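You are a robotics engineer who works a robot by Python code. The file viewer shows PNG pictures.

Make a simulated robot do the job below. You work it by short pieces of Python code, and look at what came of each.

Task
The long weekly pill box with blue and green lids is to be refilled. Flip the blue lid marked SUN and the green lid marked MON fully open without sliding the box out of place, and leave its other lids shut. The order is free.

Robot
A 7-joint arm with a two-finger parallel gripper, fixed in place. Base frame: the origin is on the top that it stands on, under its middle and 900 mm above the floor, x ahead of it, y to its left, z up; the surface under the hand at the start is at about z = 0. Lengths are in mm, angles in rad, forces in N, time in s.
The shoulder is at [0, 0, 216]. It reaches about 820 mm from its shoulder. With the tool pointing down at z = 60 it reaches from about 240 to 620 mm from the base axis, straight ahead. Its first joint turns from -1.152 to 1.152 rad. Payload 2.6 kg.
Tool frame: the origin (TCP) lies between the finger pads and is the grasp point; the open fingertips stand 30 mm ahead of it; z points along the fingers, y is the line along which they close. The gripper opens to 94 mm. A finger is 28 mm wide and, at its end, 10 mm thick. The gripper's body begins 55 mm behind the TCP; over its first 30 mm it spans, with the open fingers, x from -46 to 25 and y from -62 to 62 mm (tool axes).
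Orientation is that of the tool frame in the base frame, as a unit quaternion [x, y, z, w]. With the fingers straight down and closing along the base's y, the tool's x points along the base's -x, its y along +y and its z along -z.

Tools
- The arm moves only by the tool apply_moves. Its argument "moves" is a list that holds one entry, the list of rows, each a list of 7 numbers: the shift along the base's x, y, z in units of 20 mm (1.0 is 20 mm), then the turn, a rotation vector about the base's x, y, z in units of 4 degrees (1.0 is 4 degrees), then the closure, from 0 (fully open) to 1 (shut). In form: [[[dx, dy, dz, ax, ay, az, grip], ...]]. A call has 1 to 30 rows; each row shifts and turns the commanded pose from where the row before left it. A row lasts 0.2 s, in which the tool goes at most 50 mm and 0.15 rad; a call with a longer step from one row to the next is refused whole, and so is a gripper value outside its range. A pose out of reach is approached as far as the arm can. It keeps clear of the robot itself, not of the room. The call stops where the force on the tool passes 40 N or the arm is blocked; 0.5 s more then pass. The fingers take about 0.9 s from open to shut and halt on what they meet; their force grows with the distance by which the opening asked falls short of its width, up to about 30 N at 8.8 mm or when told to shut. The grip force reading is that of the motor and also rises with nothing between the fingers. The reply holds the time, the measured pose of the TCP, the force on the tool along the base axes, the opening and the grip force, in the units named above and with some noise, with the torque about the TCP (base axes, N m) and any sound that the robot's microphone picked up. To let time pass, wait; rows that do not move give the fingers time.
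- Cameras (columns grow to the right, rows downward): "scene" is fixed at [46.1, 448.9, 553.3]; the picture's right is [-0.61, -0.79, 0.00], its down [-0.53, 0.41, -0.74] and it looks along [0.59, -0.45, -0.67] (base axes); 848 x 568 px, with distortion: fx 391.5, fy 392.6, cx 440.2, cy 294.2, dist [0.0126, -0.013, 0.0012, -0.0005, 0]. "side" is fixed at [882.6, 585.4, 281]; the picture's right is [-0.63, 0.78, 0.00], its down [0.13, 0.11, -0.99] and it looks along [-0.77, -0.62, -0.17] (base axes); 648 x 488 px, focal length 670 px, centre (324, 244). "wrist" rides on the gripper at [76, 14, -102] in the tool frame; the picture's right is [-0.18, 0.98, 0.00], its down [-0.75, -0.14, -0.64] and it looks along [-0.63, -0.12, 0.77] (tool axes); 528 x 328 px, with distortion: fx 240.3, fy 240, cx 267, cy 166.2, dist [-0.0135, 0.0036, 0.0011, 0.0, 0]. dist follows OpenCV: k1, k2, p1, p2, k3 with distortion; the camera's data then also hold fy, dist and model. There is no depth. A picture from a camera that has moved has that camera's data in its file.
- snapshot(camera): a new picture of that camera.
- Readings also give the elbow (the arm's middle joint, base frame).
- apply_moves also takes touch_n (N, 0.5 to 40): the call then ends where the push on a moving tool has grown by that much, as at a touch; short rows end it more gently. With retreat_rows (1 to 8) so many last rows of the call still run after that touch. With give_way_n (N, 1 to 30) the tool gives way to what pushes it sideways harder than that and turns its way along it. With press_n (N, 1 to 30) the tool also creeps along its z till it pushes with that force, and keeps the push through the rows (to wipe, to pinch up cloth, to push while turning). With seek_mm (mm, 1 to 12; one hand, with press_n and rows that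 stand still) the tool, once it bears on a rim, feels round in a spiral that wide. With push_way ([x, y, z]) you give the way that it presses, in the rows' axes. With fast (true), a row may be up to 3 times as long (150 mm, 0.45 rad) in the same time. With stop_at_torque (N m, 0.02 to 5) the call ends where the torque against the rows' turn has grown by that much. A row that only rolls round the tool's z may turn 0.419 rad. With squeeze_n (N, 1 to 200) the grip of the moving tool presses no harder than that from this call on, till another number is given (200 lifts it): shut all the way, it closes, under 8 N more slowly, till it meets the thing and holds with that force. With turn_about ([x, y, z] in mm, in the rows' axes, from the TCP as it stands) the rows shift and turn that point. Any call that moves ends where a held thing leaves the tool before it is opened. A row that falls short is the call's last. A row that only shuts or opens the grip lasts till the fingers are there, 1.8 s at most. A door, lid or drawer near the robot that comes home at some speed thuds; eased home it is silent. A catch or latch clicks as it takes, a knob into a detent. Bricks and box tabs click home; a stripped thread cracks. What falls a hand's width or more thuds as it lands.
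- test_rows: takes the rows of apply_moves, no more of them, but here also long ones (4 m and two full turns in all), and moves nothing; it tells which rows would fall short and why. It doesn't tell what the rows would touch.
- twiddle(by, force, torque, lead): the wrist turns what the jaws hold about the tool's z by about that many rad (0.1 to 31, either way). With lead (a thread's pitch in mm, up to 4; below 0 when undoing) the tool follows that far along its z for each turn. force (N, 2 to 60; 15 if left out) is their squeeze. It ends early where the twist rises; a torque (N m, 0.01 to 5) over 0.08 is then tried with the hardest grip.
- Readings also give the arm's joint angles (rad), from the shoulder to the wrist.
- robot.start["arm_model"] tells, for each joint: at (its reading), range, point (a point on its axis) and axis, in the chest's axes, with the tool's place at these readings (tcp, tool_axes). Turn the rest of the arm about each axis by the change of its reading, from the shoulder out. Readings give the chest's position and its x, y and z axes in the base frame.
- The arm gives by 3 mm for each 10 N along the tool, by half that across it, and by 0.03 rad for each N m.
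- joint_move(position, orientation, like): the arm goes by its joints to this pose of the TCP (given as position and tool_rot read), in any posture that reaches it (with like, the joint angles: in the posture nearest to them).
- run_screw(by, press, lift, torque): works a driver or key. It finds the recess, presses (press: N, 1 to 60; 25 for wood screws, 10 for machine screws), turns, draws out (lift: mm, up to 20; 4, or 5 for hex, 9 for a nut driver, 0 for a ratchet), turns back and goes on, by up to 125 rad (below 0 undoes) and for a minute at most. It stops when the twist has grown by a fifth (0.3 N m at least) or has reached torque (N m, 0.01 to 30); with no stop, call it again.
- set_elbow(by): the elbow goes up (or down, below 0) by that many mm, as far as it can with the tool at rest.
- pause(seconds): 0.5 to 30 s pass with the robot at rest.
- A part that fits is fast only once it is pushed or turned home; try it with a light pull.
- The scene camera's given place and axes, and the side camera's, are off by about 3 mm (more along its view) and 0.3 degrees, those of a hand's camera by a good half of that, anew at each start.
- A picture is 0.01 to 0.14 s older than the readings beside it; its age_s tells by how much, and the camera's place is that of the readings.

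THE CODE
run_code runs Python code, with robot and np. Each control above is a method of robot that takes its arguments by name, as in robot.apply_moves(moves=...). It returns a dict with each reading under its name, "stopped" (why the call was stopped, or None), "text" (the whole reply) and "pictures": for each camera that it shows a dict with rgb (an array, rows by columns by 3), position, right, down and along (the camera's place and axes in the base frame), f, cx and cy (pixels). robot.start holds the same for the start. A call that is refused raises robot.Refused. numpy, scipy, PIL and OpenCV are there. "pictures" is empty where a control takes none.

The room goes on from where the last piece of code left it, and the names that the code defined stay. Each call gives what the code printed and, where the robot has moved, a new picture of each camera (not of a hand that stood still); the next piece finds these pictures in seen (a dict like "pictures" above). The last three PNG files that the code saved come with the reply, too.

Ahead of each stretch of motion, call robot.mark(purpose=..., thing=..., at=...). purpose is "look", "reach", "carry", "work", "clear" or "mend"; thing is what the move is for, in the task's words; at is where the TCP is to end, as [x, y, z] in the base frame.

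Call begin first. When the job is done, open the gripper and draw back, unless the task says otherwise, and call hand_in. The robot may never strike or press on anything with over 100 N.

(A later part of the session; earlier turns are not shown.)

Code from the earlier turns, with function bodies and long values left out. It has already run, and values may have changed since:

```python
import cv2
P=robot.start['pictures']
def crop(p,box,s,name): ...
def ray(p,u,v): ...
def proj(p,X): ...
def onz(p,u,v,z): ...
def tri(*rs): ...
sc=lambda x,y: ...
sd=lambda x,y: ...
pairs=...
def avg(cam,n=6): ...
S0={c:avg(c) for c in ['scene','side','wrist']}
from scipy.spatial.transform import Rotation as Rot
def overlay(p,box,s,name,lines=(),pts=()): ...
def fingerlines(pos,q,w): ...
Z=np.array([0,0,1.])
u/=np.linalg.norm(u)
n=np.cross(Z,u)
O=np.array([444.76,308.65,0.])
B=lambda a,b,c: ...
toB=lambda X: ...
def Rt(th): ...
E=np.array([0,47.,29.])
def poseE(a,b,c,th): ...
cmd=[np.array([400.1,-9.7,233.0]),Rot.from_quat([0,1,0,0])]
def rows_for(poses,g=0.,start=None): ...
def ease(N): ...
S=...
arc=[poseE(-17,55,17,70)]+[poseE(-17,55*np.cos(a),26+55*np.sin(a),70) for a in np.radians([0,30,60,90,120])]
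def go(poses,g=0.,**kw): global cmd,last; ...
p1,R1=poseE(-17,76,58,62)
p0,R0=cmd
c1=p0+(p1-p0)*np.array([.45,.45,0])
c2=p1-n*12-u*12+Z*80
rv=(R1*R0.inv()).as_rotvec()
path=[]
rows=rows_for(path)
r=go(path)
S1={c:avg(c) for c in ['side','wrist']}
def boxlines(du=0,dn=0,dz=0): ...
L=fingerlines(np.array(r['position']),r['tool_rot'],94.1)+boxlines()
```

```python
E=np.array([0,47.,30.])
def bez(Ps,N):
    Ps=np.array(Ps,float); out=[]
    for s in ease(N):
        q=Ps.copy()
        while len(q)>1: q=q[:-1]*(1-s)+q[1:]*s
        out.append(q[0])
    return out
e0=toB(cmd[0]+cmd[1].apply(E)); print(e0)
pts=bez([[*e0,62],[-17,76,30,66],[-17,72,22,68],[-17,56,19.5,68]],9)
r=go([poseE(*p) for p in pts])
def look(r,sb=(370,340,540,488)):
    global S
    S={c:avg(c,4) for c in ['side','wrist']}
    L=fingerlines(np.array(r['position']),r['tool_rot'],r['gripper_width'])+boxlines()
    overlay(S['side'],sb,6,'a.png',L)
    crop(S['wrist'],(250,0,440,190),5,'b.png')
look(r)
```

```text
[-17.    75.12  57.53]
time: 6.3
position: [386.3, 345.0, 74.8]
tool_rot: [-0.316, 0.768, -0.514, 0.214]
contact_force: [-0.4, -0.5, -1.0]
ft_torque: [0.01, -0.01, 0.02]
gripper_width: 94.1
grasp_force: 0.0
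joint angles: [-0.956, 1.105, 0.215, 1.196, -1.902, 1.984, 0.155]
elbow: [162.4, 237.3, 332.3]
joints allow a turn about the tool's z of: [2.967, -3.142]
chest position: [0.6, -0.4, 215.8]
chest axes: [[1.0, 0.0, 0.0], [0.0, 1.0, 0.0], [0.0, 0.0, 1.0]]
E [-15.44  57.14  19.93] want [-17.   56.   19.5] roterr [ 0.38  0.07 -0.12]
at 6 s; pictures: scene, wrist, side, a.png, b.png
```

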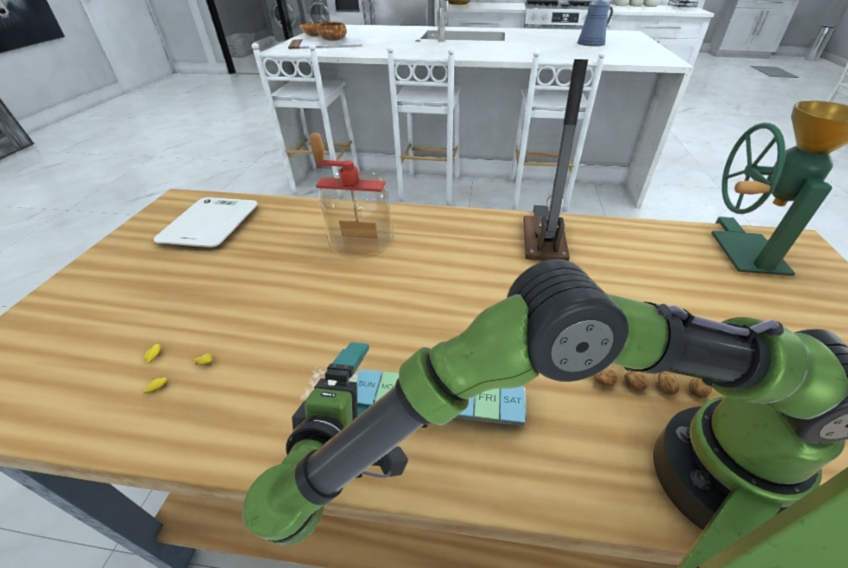

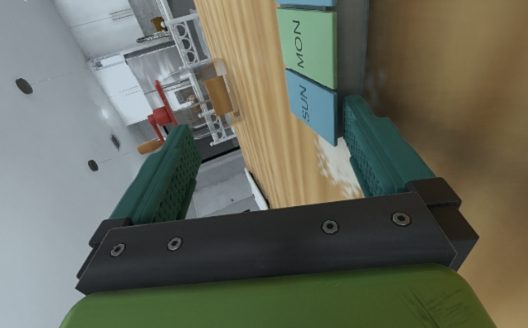

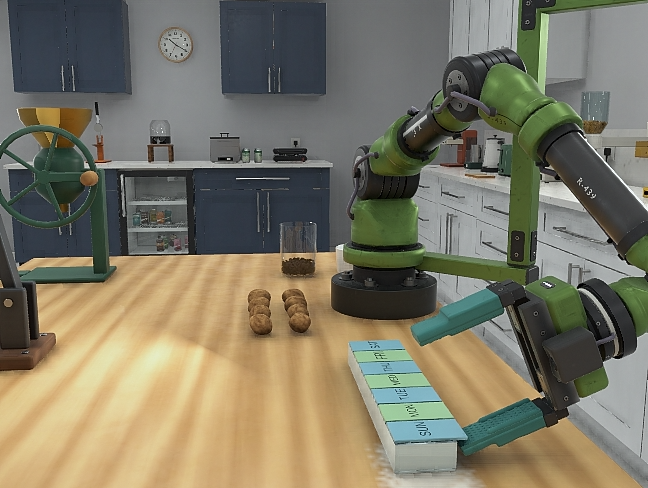

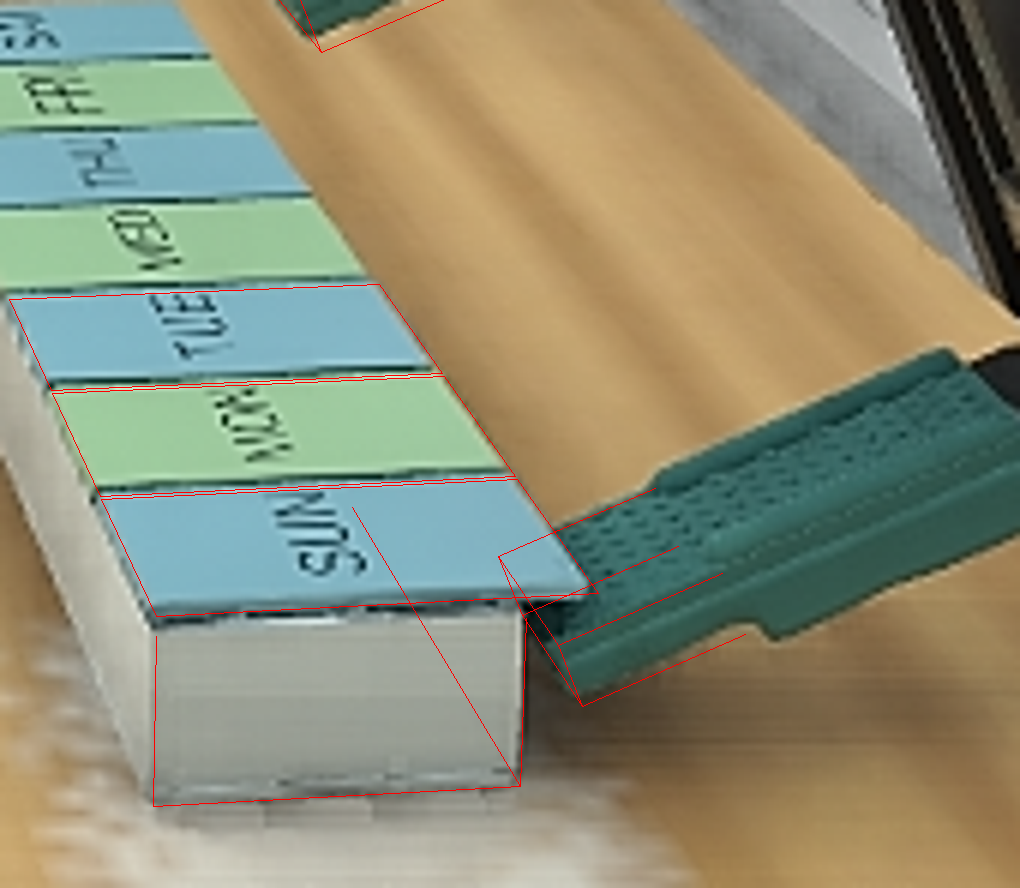

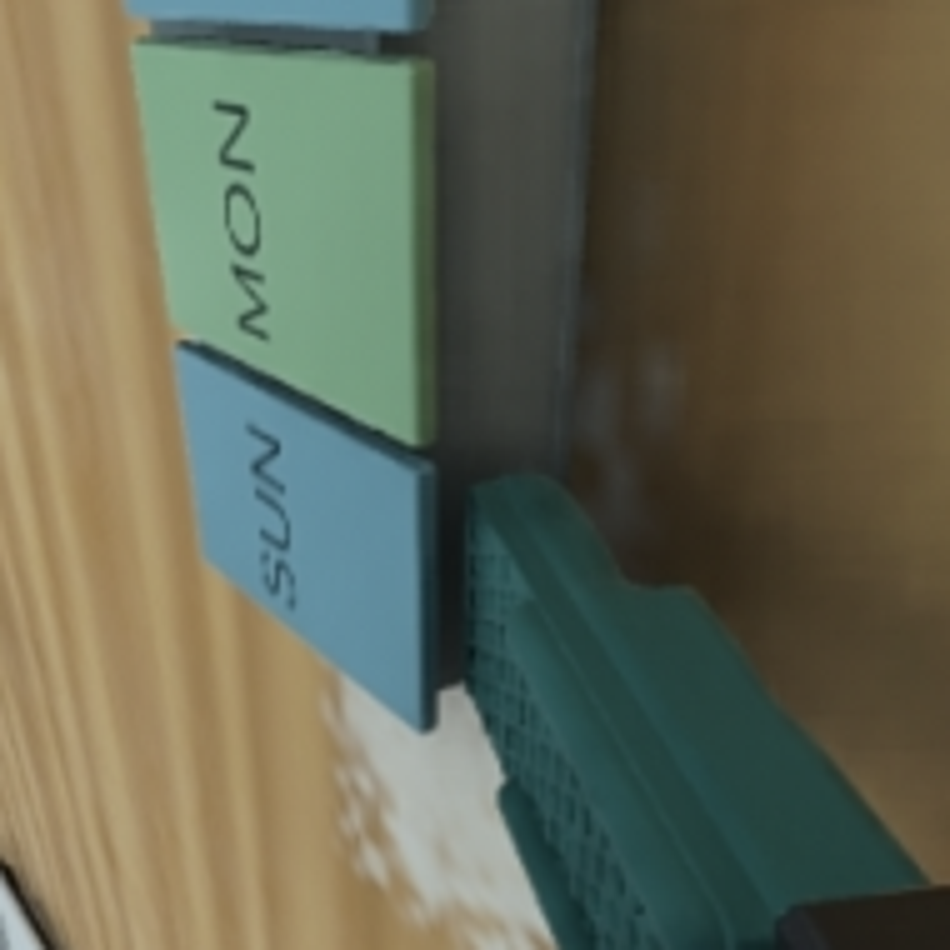

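```python
HZ=26.5;RR=54.5
def arcE(a,deg,th,r=RR): return poseE(a,r*np.cos(np.radians(deg)),HZ+r*np.sin(np.radians(deg)),th)
robot.mark(purpose='work',thing='blue lid marked SUN',at=[float(x) for x in arcE(-17,95,68)[0]])
ps=[poseE(-17,55,21.5,68)]+[arcE(-17,d,68) for d in [-3,-1,1,3,5,7.5,10,12]]
r=go(ps+[ps[-1]]*2)
look(r)
```

```text
time: 8.6
position: [388.0, 342.4, 93.1]
tool_rot: [-0.316, 0.768, -0.514, 0.214]
contact_force: [0.1, 0.2, -0.3]
mean force: [-0.09, -0.34, 0.38]
ft_torque: [0.02, 0.01, 0.01]
gripper_width: 94.1
grasp_force: 0.0
joint angles: [-0.956, 1.061, 0.206, 1.216, -1.895, 1.988, 0.131]
elbow: [158.2, 233.5, 343.3]
joints allow a turn about the tool's z of: [2.967, -3.142]
chest position: [0.6, -0.4, 215.8]
chest axes: [[1.0, 0.0, 0.0], [0.0, 1.0, 0.0], [0.0, 0.0, 1.0]]
E [-16.08  54.1   38.23] want [-17.    53.31  37.83] roterr [ 0.38  0.07 -0.12]
at 9 s; pictures: scene, wrist, side, a.png, b.png
```

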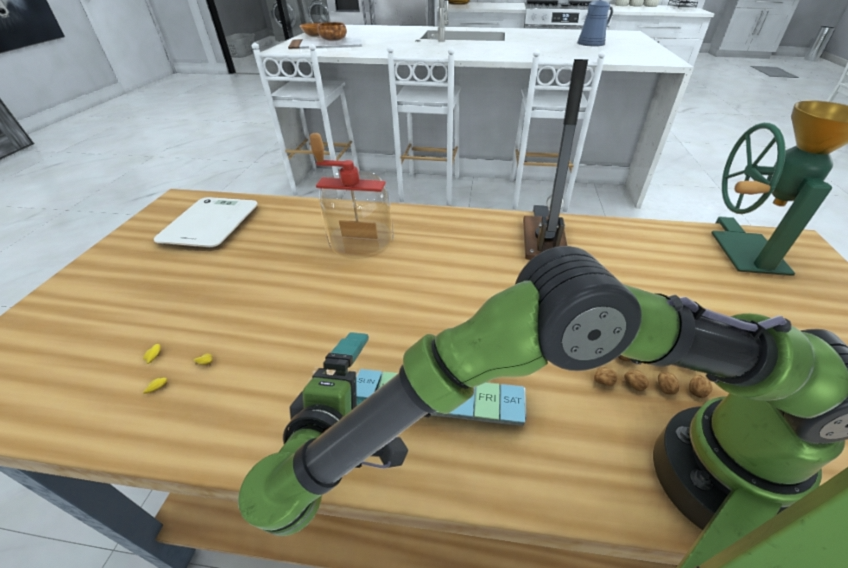

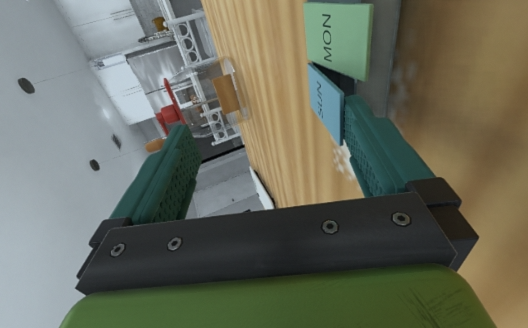

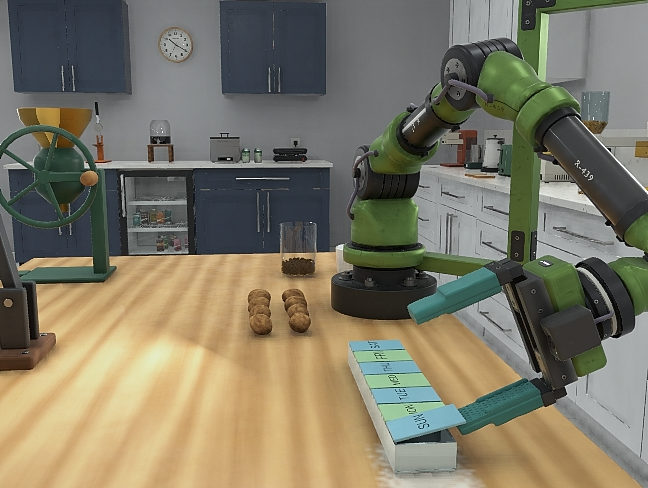

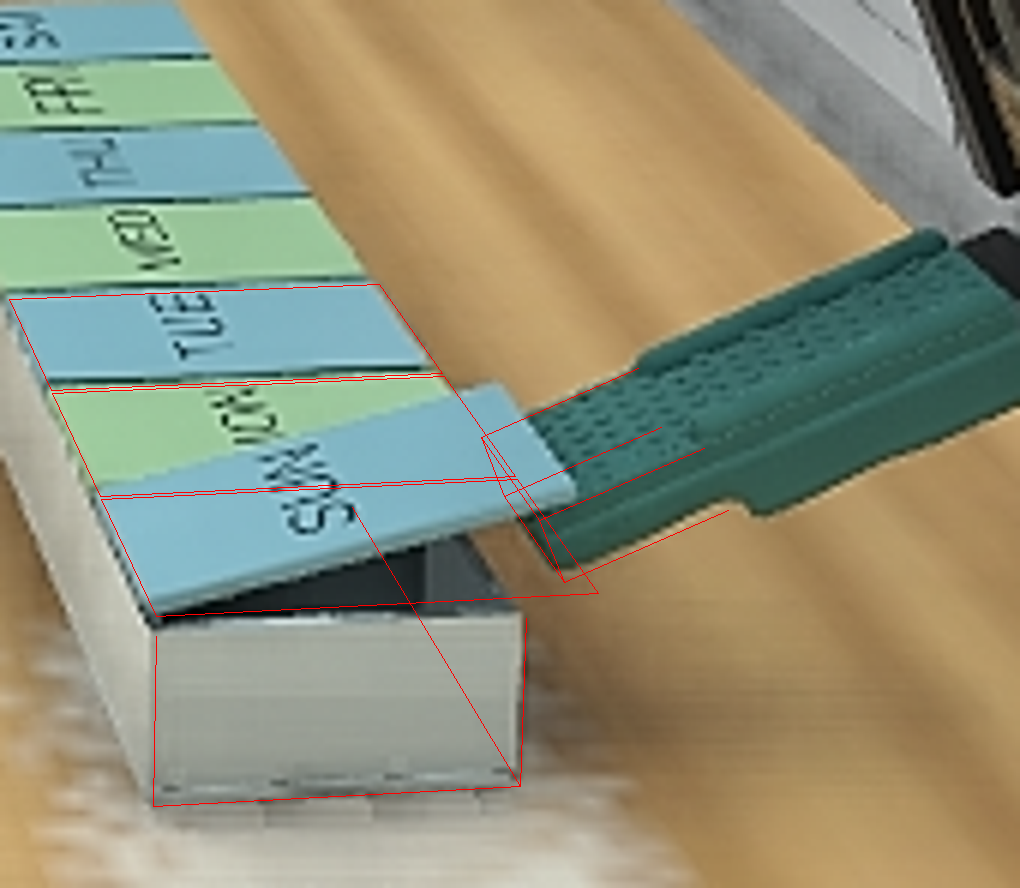

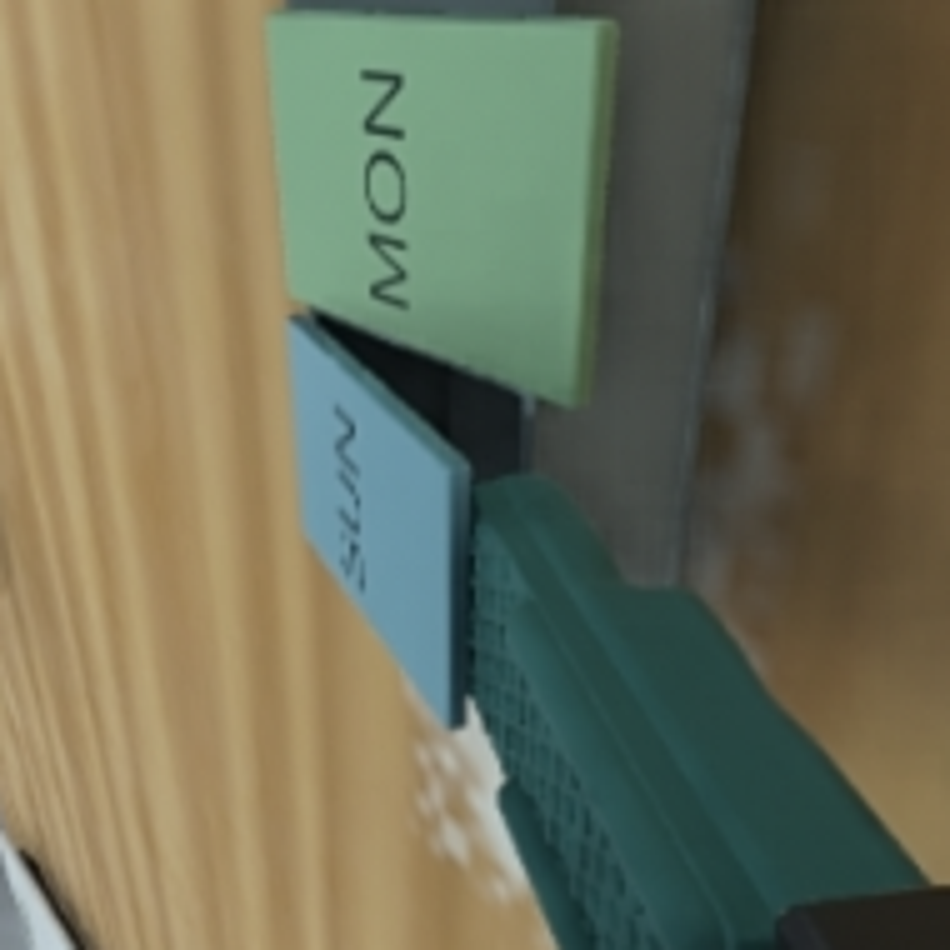

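```python
ps=[arcE(-17,12+(95-12)*s,68,RR-1.5*s) for s in ease(11)]
r=go(ps)
look(r,(340,320,510,488))
```

```text
time: 11.1
position: [429.9, 301.0, 134.2]
tool_rot: [-0.316, 0.768, -0.514, 0.214]
contact_force: [0.4, 0.2, -0.4]
ft_torque: [0.02, 0.0, 0.02]
gripper_width: 94.1
grasp_force: 0.1
joint angles: [-0.848, 0.932, 0.192, 1.316, -1.883, 1.887, 0.113]
elbow: [170.3, 203.1, 379.4]
joints allow a turn about the tool's z of: [2.967, -3.142]
chest position: [0.6, -0.4, 215.8]
chest axes: [[1.0, 0.0, 0.0], [0.0, 1.0, 0.0], [0.0, 0.0, 1.0]]
E [-15.73  -4.8   79.33] want [-17.    -4.62  79.3 ] roterr [ 0.38  0.07 -0.12]
at 11 s; pictures: scene, wrist, side, a.png, b.png
```

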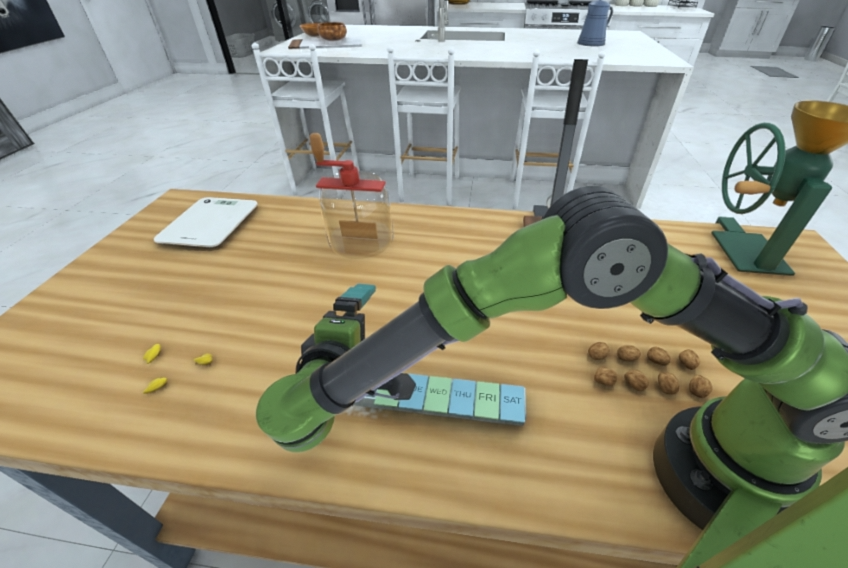

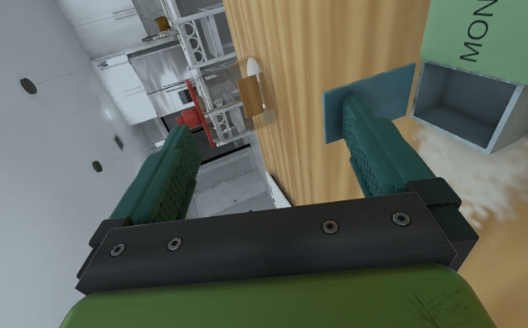

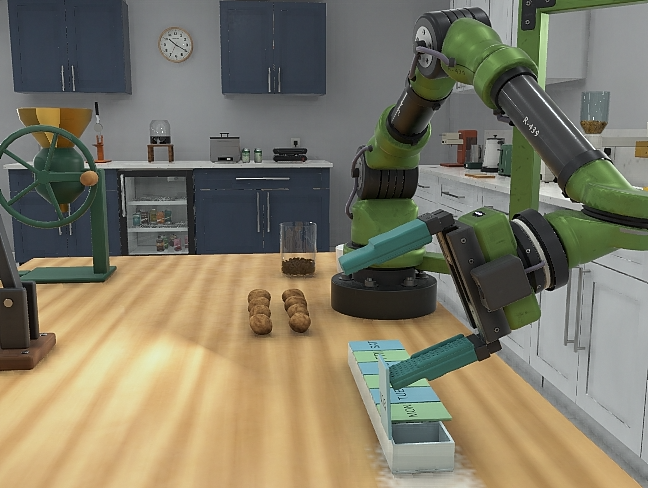

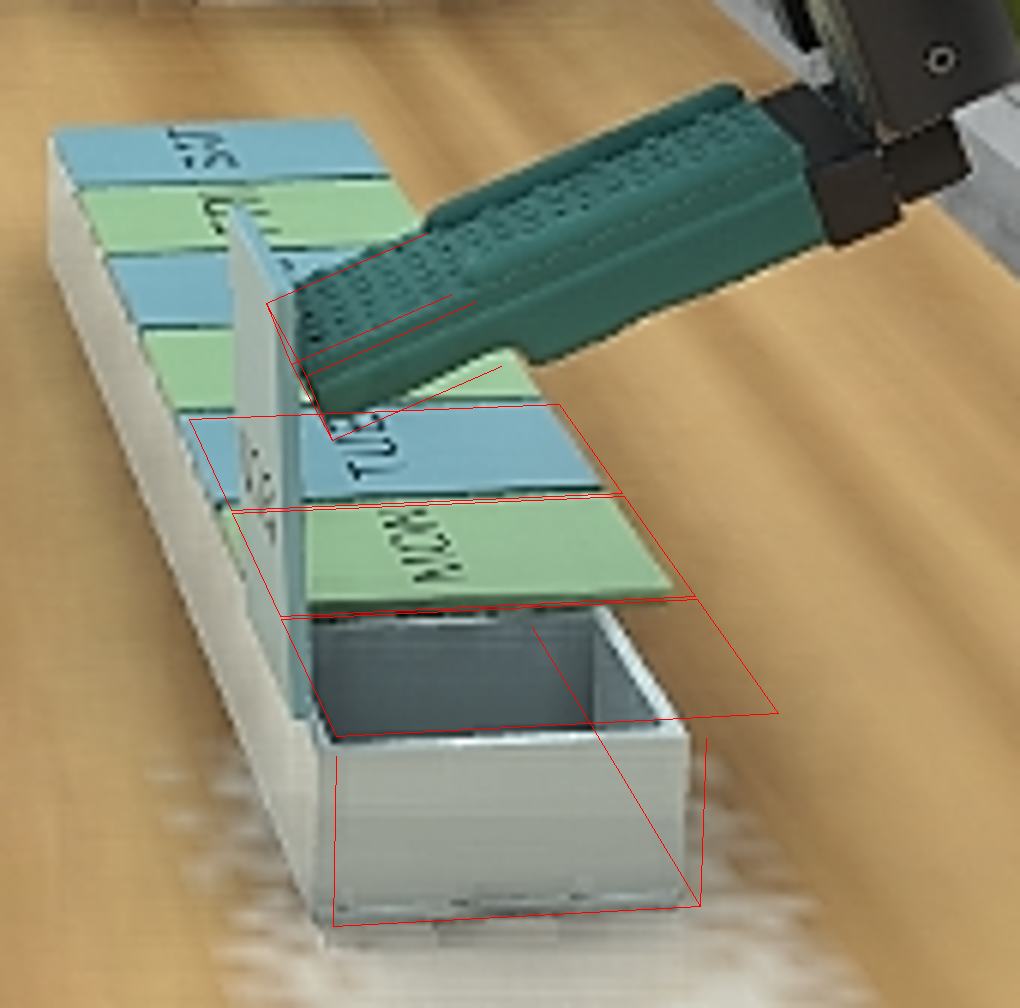

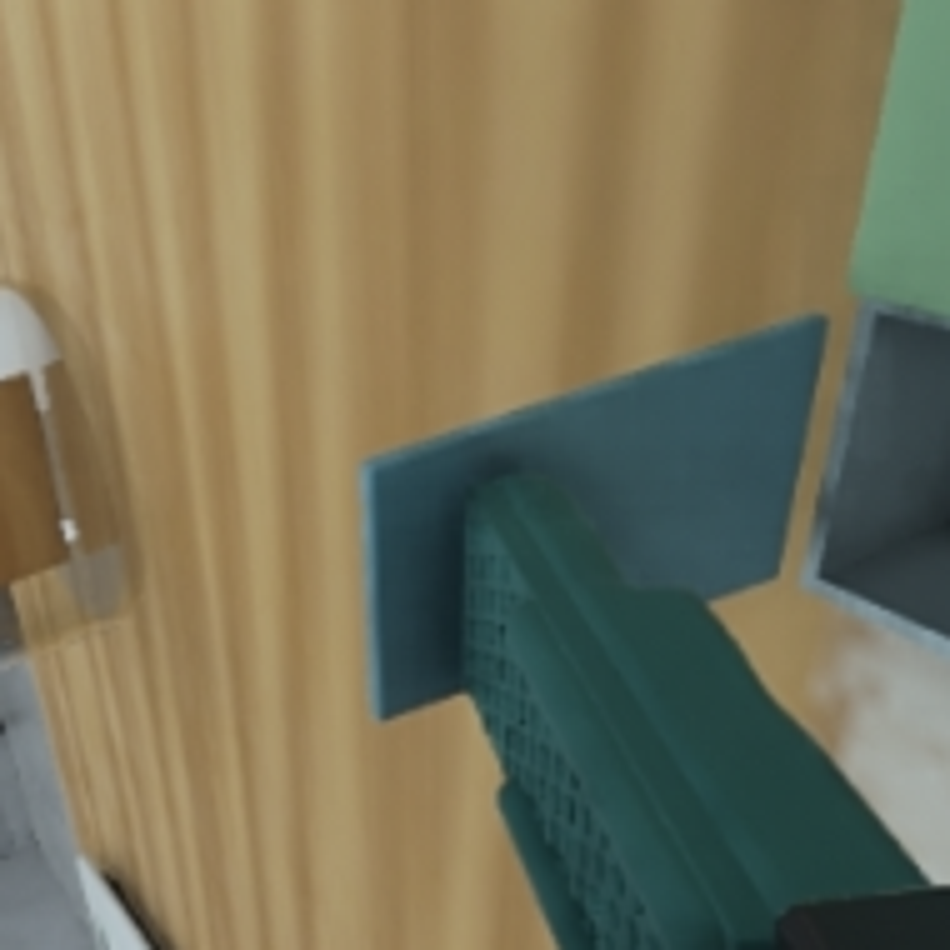

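```python
def onu(p,px,py,a):
    o,d=ray(p,px,py); t=(a-(o-O)@u)/(d@u); return toB(o+t*d)
S2={c:avg(c,6) for c in ['side','wrist','scene']}
def shift(p0,p1,box):
    x0,y0,x1,y1=box
    a=cv2.cvtColor(p0['rgb'],cv2.COLOR_RGB2LAB).astype(np.float32);b=cv2.cvtColor(p1['rgb'],cv2.COLOR_RGB2LAB).astype(np.float32)
    m=10;k=8
    T=cv2.resize(a[y0:y1,x0:x1],None,fx=k,fy=k,interpolation=cv2.INTER_CUBIC)
    I=cv2.resize(b[y0-m:y1+m,x0-m:x1+m],None,fx=k,fy=k,interpolation=cv2.INTER_CUBIC)
    res=cv2.matchTemplate(I,T,cv2.TM_CCOEFF_NORMED);_,v,_,l=cv2.minMaxLoc(res)
    return l[0]/k-m,l[1]/k-m,round(v,3)
def boxshift(p):
    for nm,bx in [('SAT',(344,336,412,356)),('end',(388,452,462,472))]: print(nm,shift(S0['side'],p,bx))
boxshift(S2['side'])
print('scene SAT',shift(S0['scene'],S2['scene'],(478,380,530,426)),'WED',shift(S0['scene'],S2['scene'],(427,380,470,415)))
crop(S2['side'],(365,345,425,455),10,'a.png')
f=lambda x,y:(340+x/6-.5,320+y/6-.5)
for q in [(286,292),(303,718),(320,745),(688,732)]: print(onu(S2['side'],*f(*q),-1))
```

```text
SAT (-0.125, 0.0, 0.956)
end (-2.25, -0.125, 0.892)
scene SAT (0.0, -0.125, 0.991) WED (0.0, -0.5, 0.979)
[-1.   -7.92 91.6 ]
[-1.   -4.57 30.43]
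[-1.   -2.13 26.36]
[-1.   49.68 25.52]
at 11 s; pictures: a.png
```

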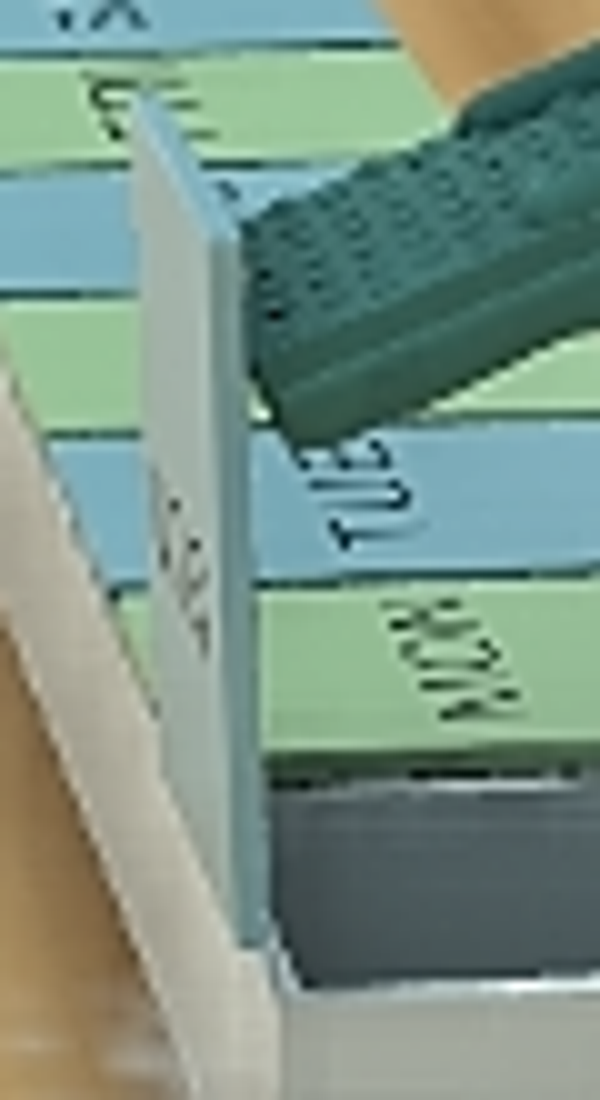

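```python
def arcH(a,deg,r,hn,th=68,hz=27.5): return poseE(a,hn+r*np.cos(np.radians(deg)),hz+r*np.sin(np.radians(deg)),th)
def quiet_go(ps,**kw):
    import io,contextlib
    with contextlib.redirect_stdout(io.StringIO()): r=go(ps,**kw)
    return r
robot.mark(purpose='work',thing='blue lid marked SUN',at=[float(x) for x in arcH(-17,110,51.8,-4.8)[0]])
d=90
ref=S2['side']
while d<110:
    r=quiet_go([arcH(-17,d+2.5,51.8,-4.8),arcH(-17,d+5,51.8,-4.8)]); d+=5
    p=avg('side',2)
    s1=shift(ref,p,(388,452,462,472)); s2=shift(ref,p,(415,400,460,450))
    print(d,s1,s2,r['contact_force'],[l for l in r['text'].split('\n') if 'sound' in l.lower()])
    if r['stopped'] or np.hypot(*s1[:2])>0.6 or np.hypot(*s2[:2])>0.6: break
look(r,(330,320,500,488))
```

```text
95 (0.0, 0.0, 0.986) (-0.125, 0.0, 0.996) [0.0, 0.8, -0.2] []
100 (-0.125, 0.0, 0.979) (-0.125, 0.0, 0.994) [0.5, 1.7, -0.2] []
105 (-0.125, 0.0, 0.978) (-0.125, 0.0, 0.994) [-0.2, -0.9, 0.9] []
110 (-1.75, -0.125, 0.806) (-1.75, -0.125, 0.968) [-0.7, 0.3, 0.6] []
at 14 s; pictures: scene, wrist, side, a.png, b.png
```

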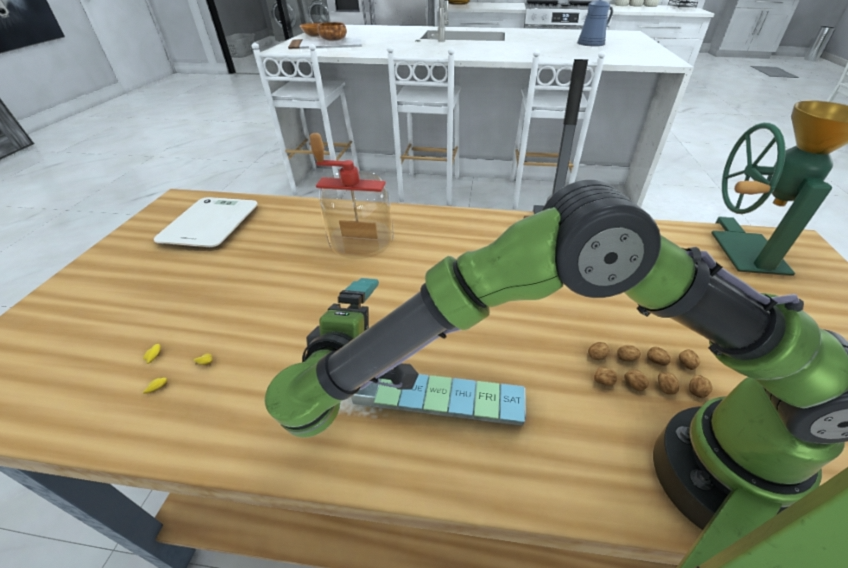

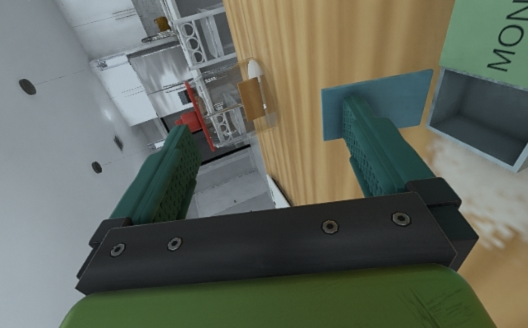

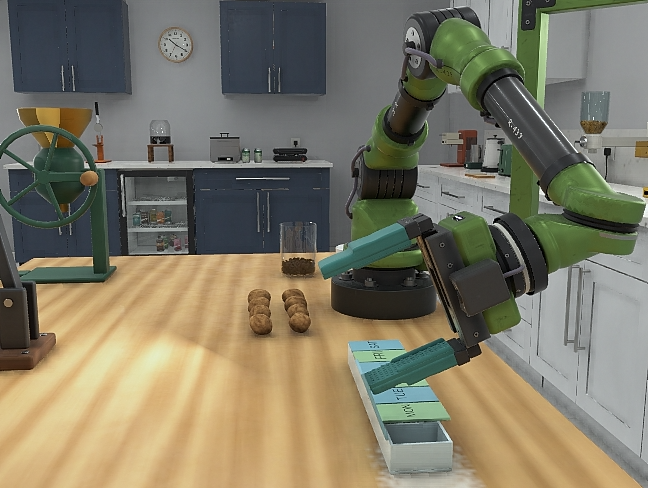

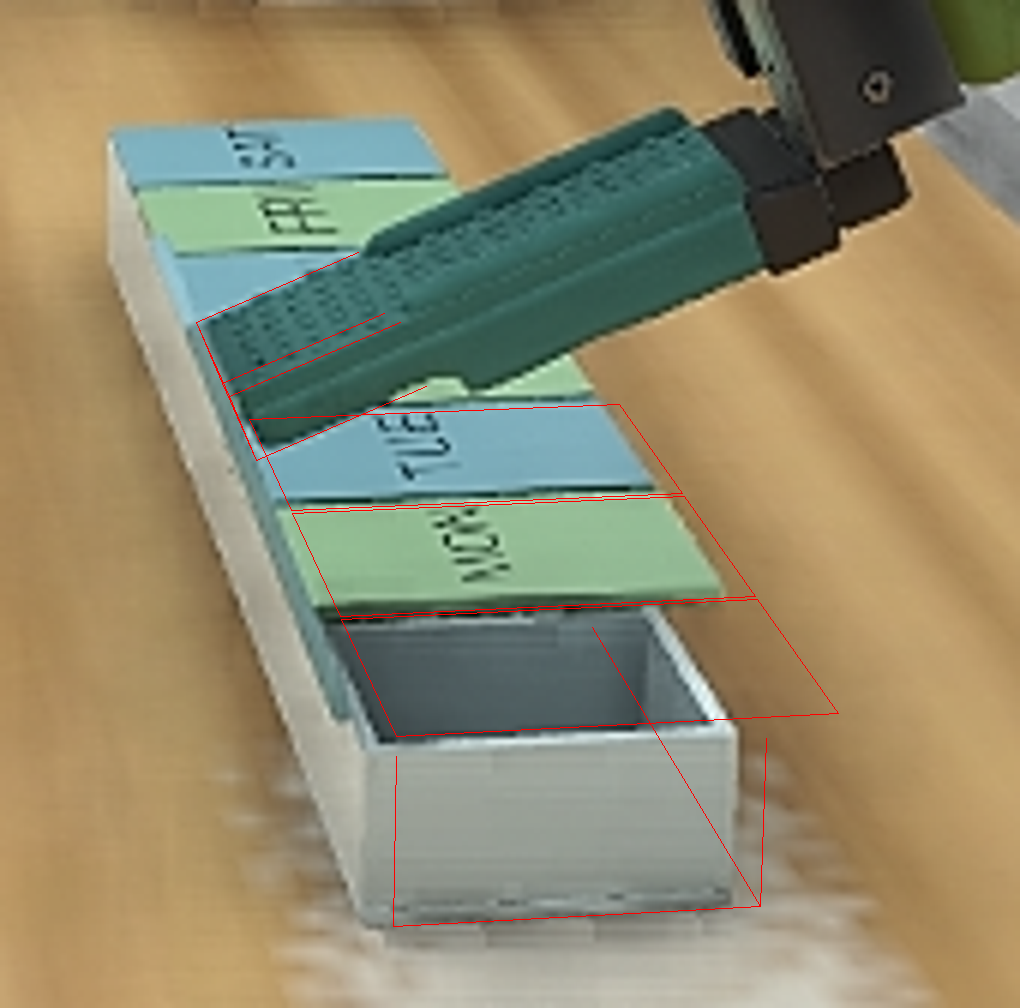

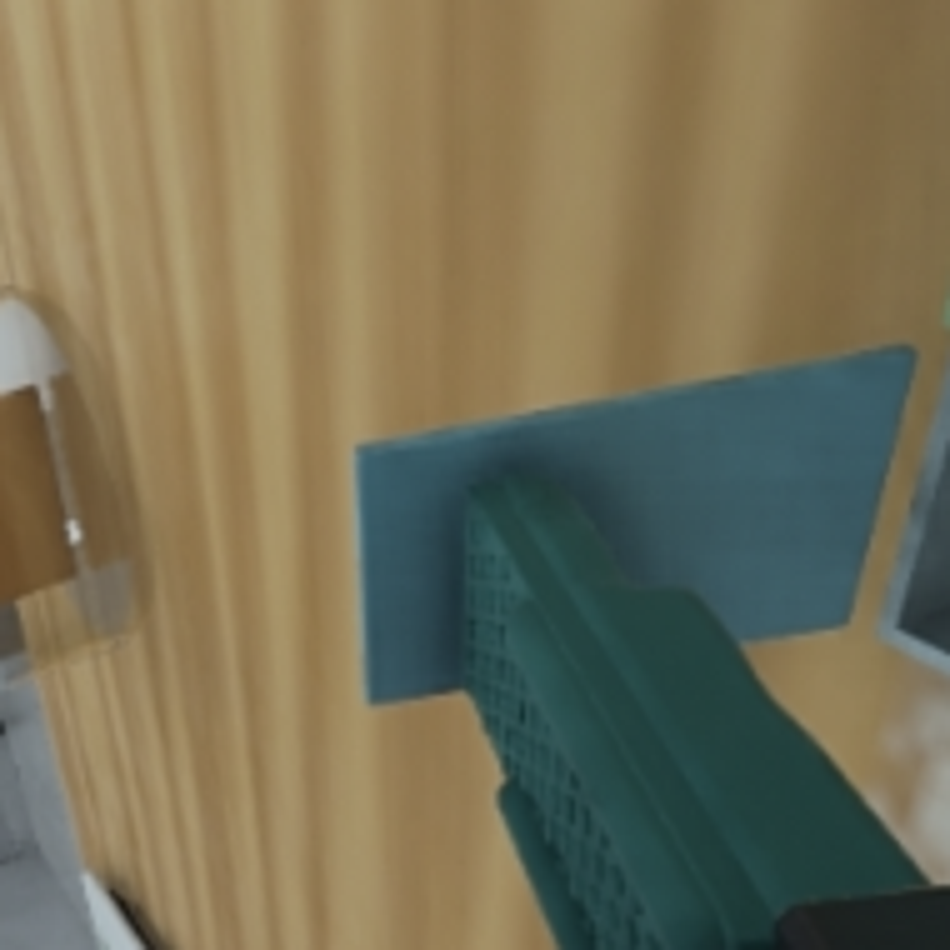

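```python
S3={c:avg(c,6) for c in ['side','wrist','scene']}
f=lambda x,y:(330+x/6-.5,320+y/6-.5)
t,b=[onu(S3['side'],*f(*q),-1) for q in [(190,328),(342,716)]]
print(t,b,np.degrees(np.arctan2(*(t-b)[[2,1]])),np.linalg.norm(t-b))
for q in [(368,746),(736,732)]: print(onu(S3['side'],*f(*q),-1))
print('MON lip',onu(S3['side'],*f(724,592),-39.5))
boxshift(S3['side'])
print(r['text']); print(toB(np.array(r['position'])+Rot.from_quat(r['tool_rot']).apply(E)))
# lid angle from the wrist picture: direction of the lid's edges vs. box rim
g=lambda x,y:(250+x/5-.5,y/5-.5)
def edge_angle(p,a,b):
    nn=np.cross(ray(p,*a)[1],ray(p,*b)[1]); d=np.cross(nn,u); return np.degrees(np.arctan2(d@Z,d@n))%180
print(edge_angle(S3['wrist'],g(372,705),g(850,626)),edge_angle(S2['wrist'],g(384,721),g(779,576)))
crop(S3['side'],(345,350,405,450),10,'a.png')
```

```text
[ -1.   -29.04  87.39] [-1.   -7.49 30.88] 110.87351180736673 60.48464673401971
[-1.  -3.8 26.3]
[-1.   47.97 25.61]
MON lip [-39.5   57.72  28.44]
SAT (-0.75, -0.125, 0.839)
end (-4.5, -2.5, 0.779)
time: 14.0
position: [442.8, 287.8, 132.0]
tool_rot: [-0.316, 0.768, -0.515, 0.212]
contact_force: [-0.7, 0.3, 0.6]
ft_torque: [-0.03, 0.0, 0.0]
gripper_width: 94.1
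grasp_force: 0.1
joint angles: [-0.801, 0.932, 0.215, 1.33, -1.908, 1.866, 0.127]
elbow: [180.4, 195.6, 378.3]
joints allow a turn about the tool's z of: [2.967, -3.142]
chest position: [0.6, -0.4, 215.8]
chest axes: [[1.0, 0.0, 0.0], [0.0, 1.0, 0.0], [0.0, 0.0, 1.0]]
[-16.17 -23.27  77.13]
110.98996522332294 93.44585225643934
at 14 s; pictures: a.png
```

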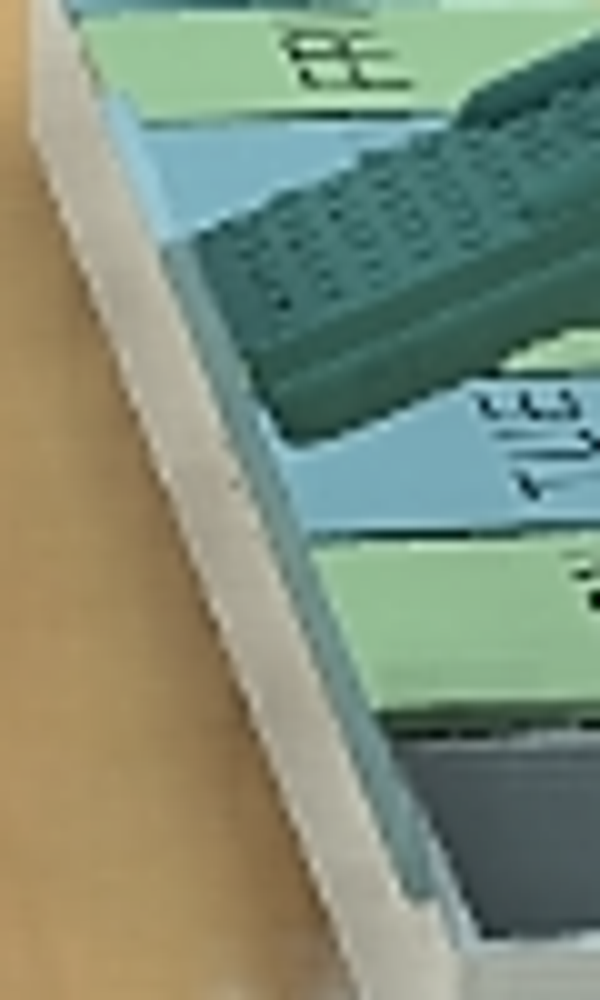

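```python
e0=toB(cmd[0]+cmd[1].apply(E)); UM=-57.8
ctrl=[[*e0,68],[-22,40,86,68],[UM,92,64,68],[UM,80,20,68],[UM,52,19.5,68]]
# clearance of the finger's profile from the lip
def clear(p):
    e=np.array(p[1:3]); t=np.radians(p[3]); back=np.array([np.sin(t),np.cos(t)]); dn=np.array([np.cos(t),-np.sin(t)])
    out=[]
    for c in [(59,29.5),(59,25.5),(30,29.5),(0,29.5)]:
        d=np.array(c)-e; a,b=d@back,d@dn
        out.append(min(np.hypot(max(-a,0),max(-b,b-10,0)),np.hypot(max(27-a,0),max(-b,b-18,0))))
    return min(out)
dense=bez(ctrl,100); print(min(clear(p) for p in dense),clear(dense[-1]))
pts=bez(ctrl,14)
for p in pts: print(p,round(clear(p),1))
assert min(clear(p) for p in dense)>2
robot.mark(purpose='reach',thing='green lid marked MON',at=[float(x) for x in poseE(*pts[-1])[0]])
r=go([poseE(*p) for p in pts])
look(r,(340,330,510,488))
```

```text
2.940856973489341 2.940856973489341
[-17.33 -18.89  76.71  68.  ] 40.8
[-18.63  -8.89  77.77  68.  ] 39.3
[-21.52   5.8   78.23  68.  ] 40.6
[-26.31  23.07  76.85  68.  ] 38.2
[-32.68  40.46  72.78  68.  ] 36.9
[-39.71  55.52  65.8   68.  ] 27.0
[-46.3   66.34  56.48  68.  ] 20.9
[-51.53  71.94  46.08  68.  ] 18.2
[-54.99  72.47  36.18  68.  ] 15.0
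[-56.84  69.09  28.2   68.  ] 10.2
[-57.58  63.59  22.95  68.  ] 5.2
[-57.78  57.88  20.37  68.  ] 4.3
[-57.8   53.61  19.58  68.  ] 3.5
[-57.8  52.   19.5  68. ] 2.9
time: 17.2
position: [360.1, 311.5, 74.8]
tool_rot: [-0.316, 0.768, -0.515, 0.212]
contact_force: [0.3, 0.5, -0.5]
ft_torque: [0.0, 0.02, -0.03]
gripper_width: 94.1
grasp_force: 0.0
joint angles: [-0.92, 0.998, 0.26, 1.442, -1.895, 1.958, 0.305]
elbow: [161.2, 225.2, 360.6]
joints allow a turn about the tool's z of: [3.142, -3.316]
chest position: [0.6, -0.4, 215.8]
chest axes: [[1.0, 0.0, 0.0], [0.0, 1.0, 0.0], [0.0, 0.0, 1.0]]
E [-57.88  51.97  19.93] want [-57.8  52.   19.5] roterr [ 0.22  0.21 -0.27]
at 17 s; pictures: scene, wrist, side, a.png, b.png
```

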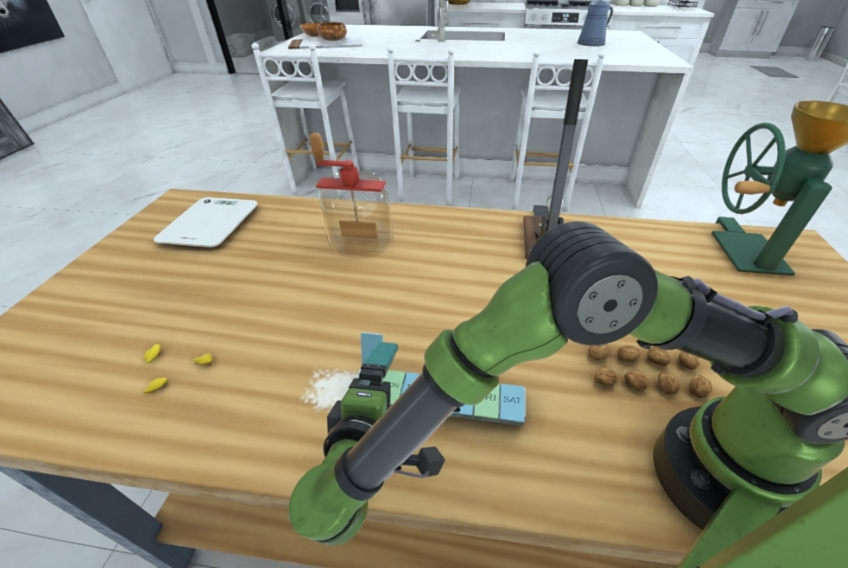

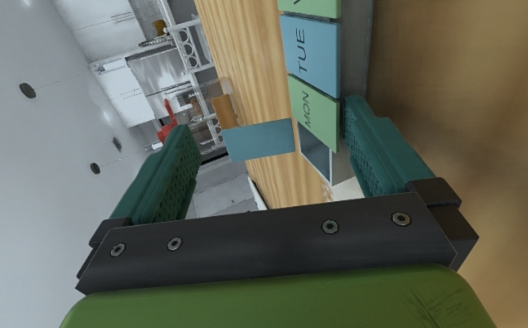

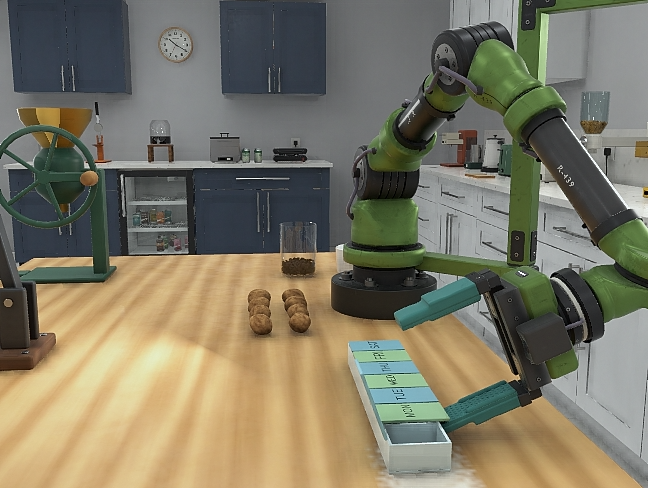

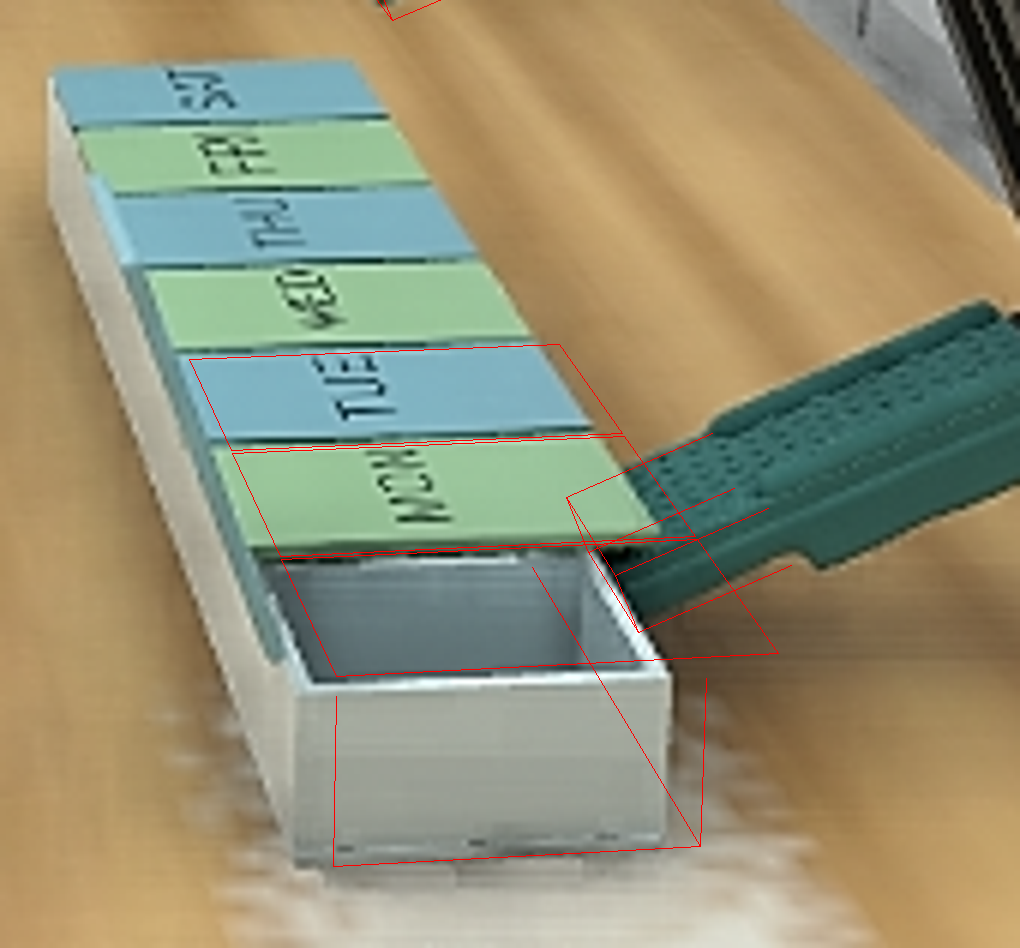

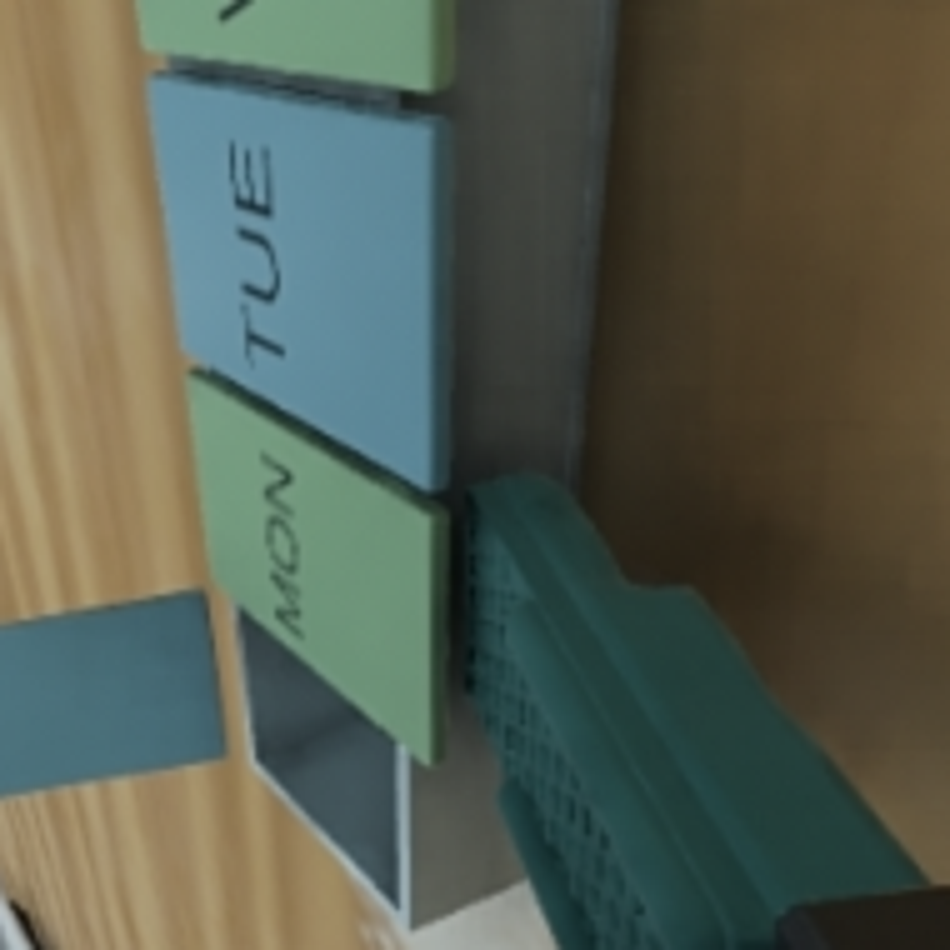

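```python
ref=S['side']; S4=S
UM=-55.5; HN=-6.1
robot.mark(purpose='work',thing='green lid marked MON',at=[float(x) for x in arcH(UM,109,58,HN,58)[0]])
ps=[poseE(-56.2,52,20,68),poseE(UM,52,21.3,68)]+[arcH(UM,d,58.2,HN) for d in [-4.2,-2.2,0,2.5,5.5,9.5]]
for d in [15,22,30,39,48,57,66,75,83,90,96,100.5,103.5,105]:
    ps.append(arcH(UM,d,58.2,HN,68-10*np.clip((d-20)/80,0,1)))
r=go(ps)
look(r,(330,320,500,488))
print(shift(ref,S['side'],(388,436,456,474)),shift(ref,S['side'],(425,440,458,474)))
```

```text
time: 22.0
position: [419.3, 254.2, 139.7]
tool_rot: [-0.334, 0.808, -0.449, 0.184]
contact_force: [-0.3, 0.3, -0.4]
ft_torque: [0.01, 0.01, 0.01]
gripper_width: 94.1
grasp_force: 0.0
joint angles: [-0.651, 0.763, 0.353, 1.552, -1.794, 1.745, 0.202]
elbow: [180.9, 149.7, 422.4]
joints allow a turn about the tool's z of: [2.793, -3.142]
chest position: [0.6, -0.4, 215.8]
chest axes: [[1.0, 0.0, 0.0], [0.0, 1.0, 0.0], [0.0, 0.0, 1.0]]
E [-56.65 -21.09  83.94] want [-55.5  -21.16  83.72] roterr [-0.15  0.06 -0.17]
(-0.25, 0.0, 0.907) (-0.25, 0.125, 0.864)
at 22 s; pictures: scene, wrist, side, a.png, b.png
```

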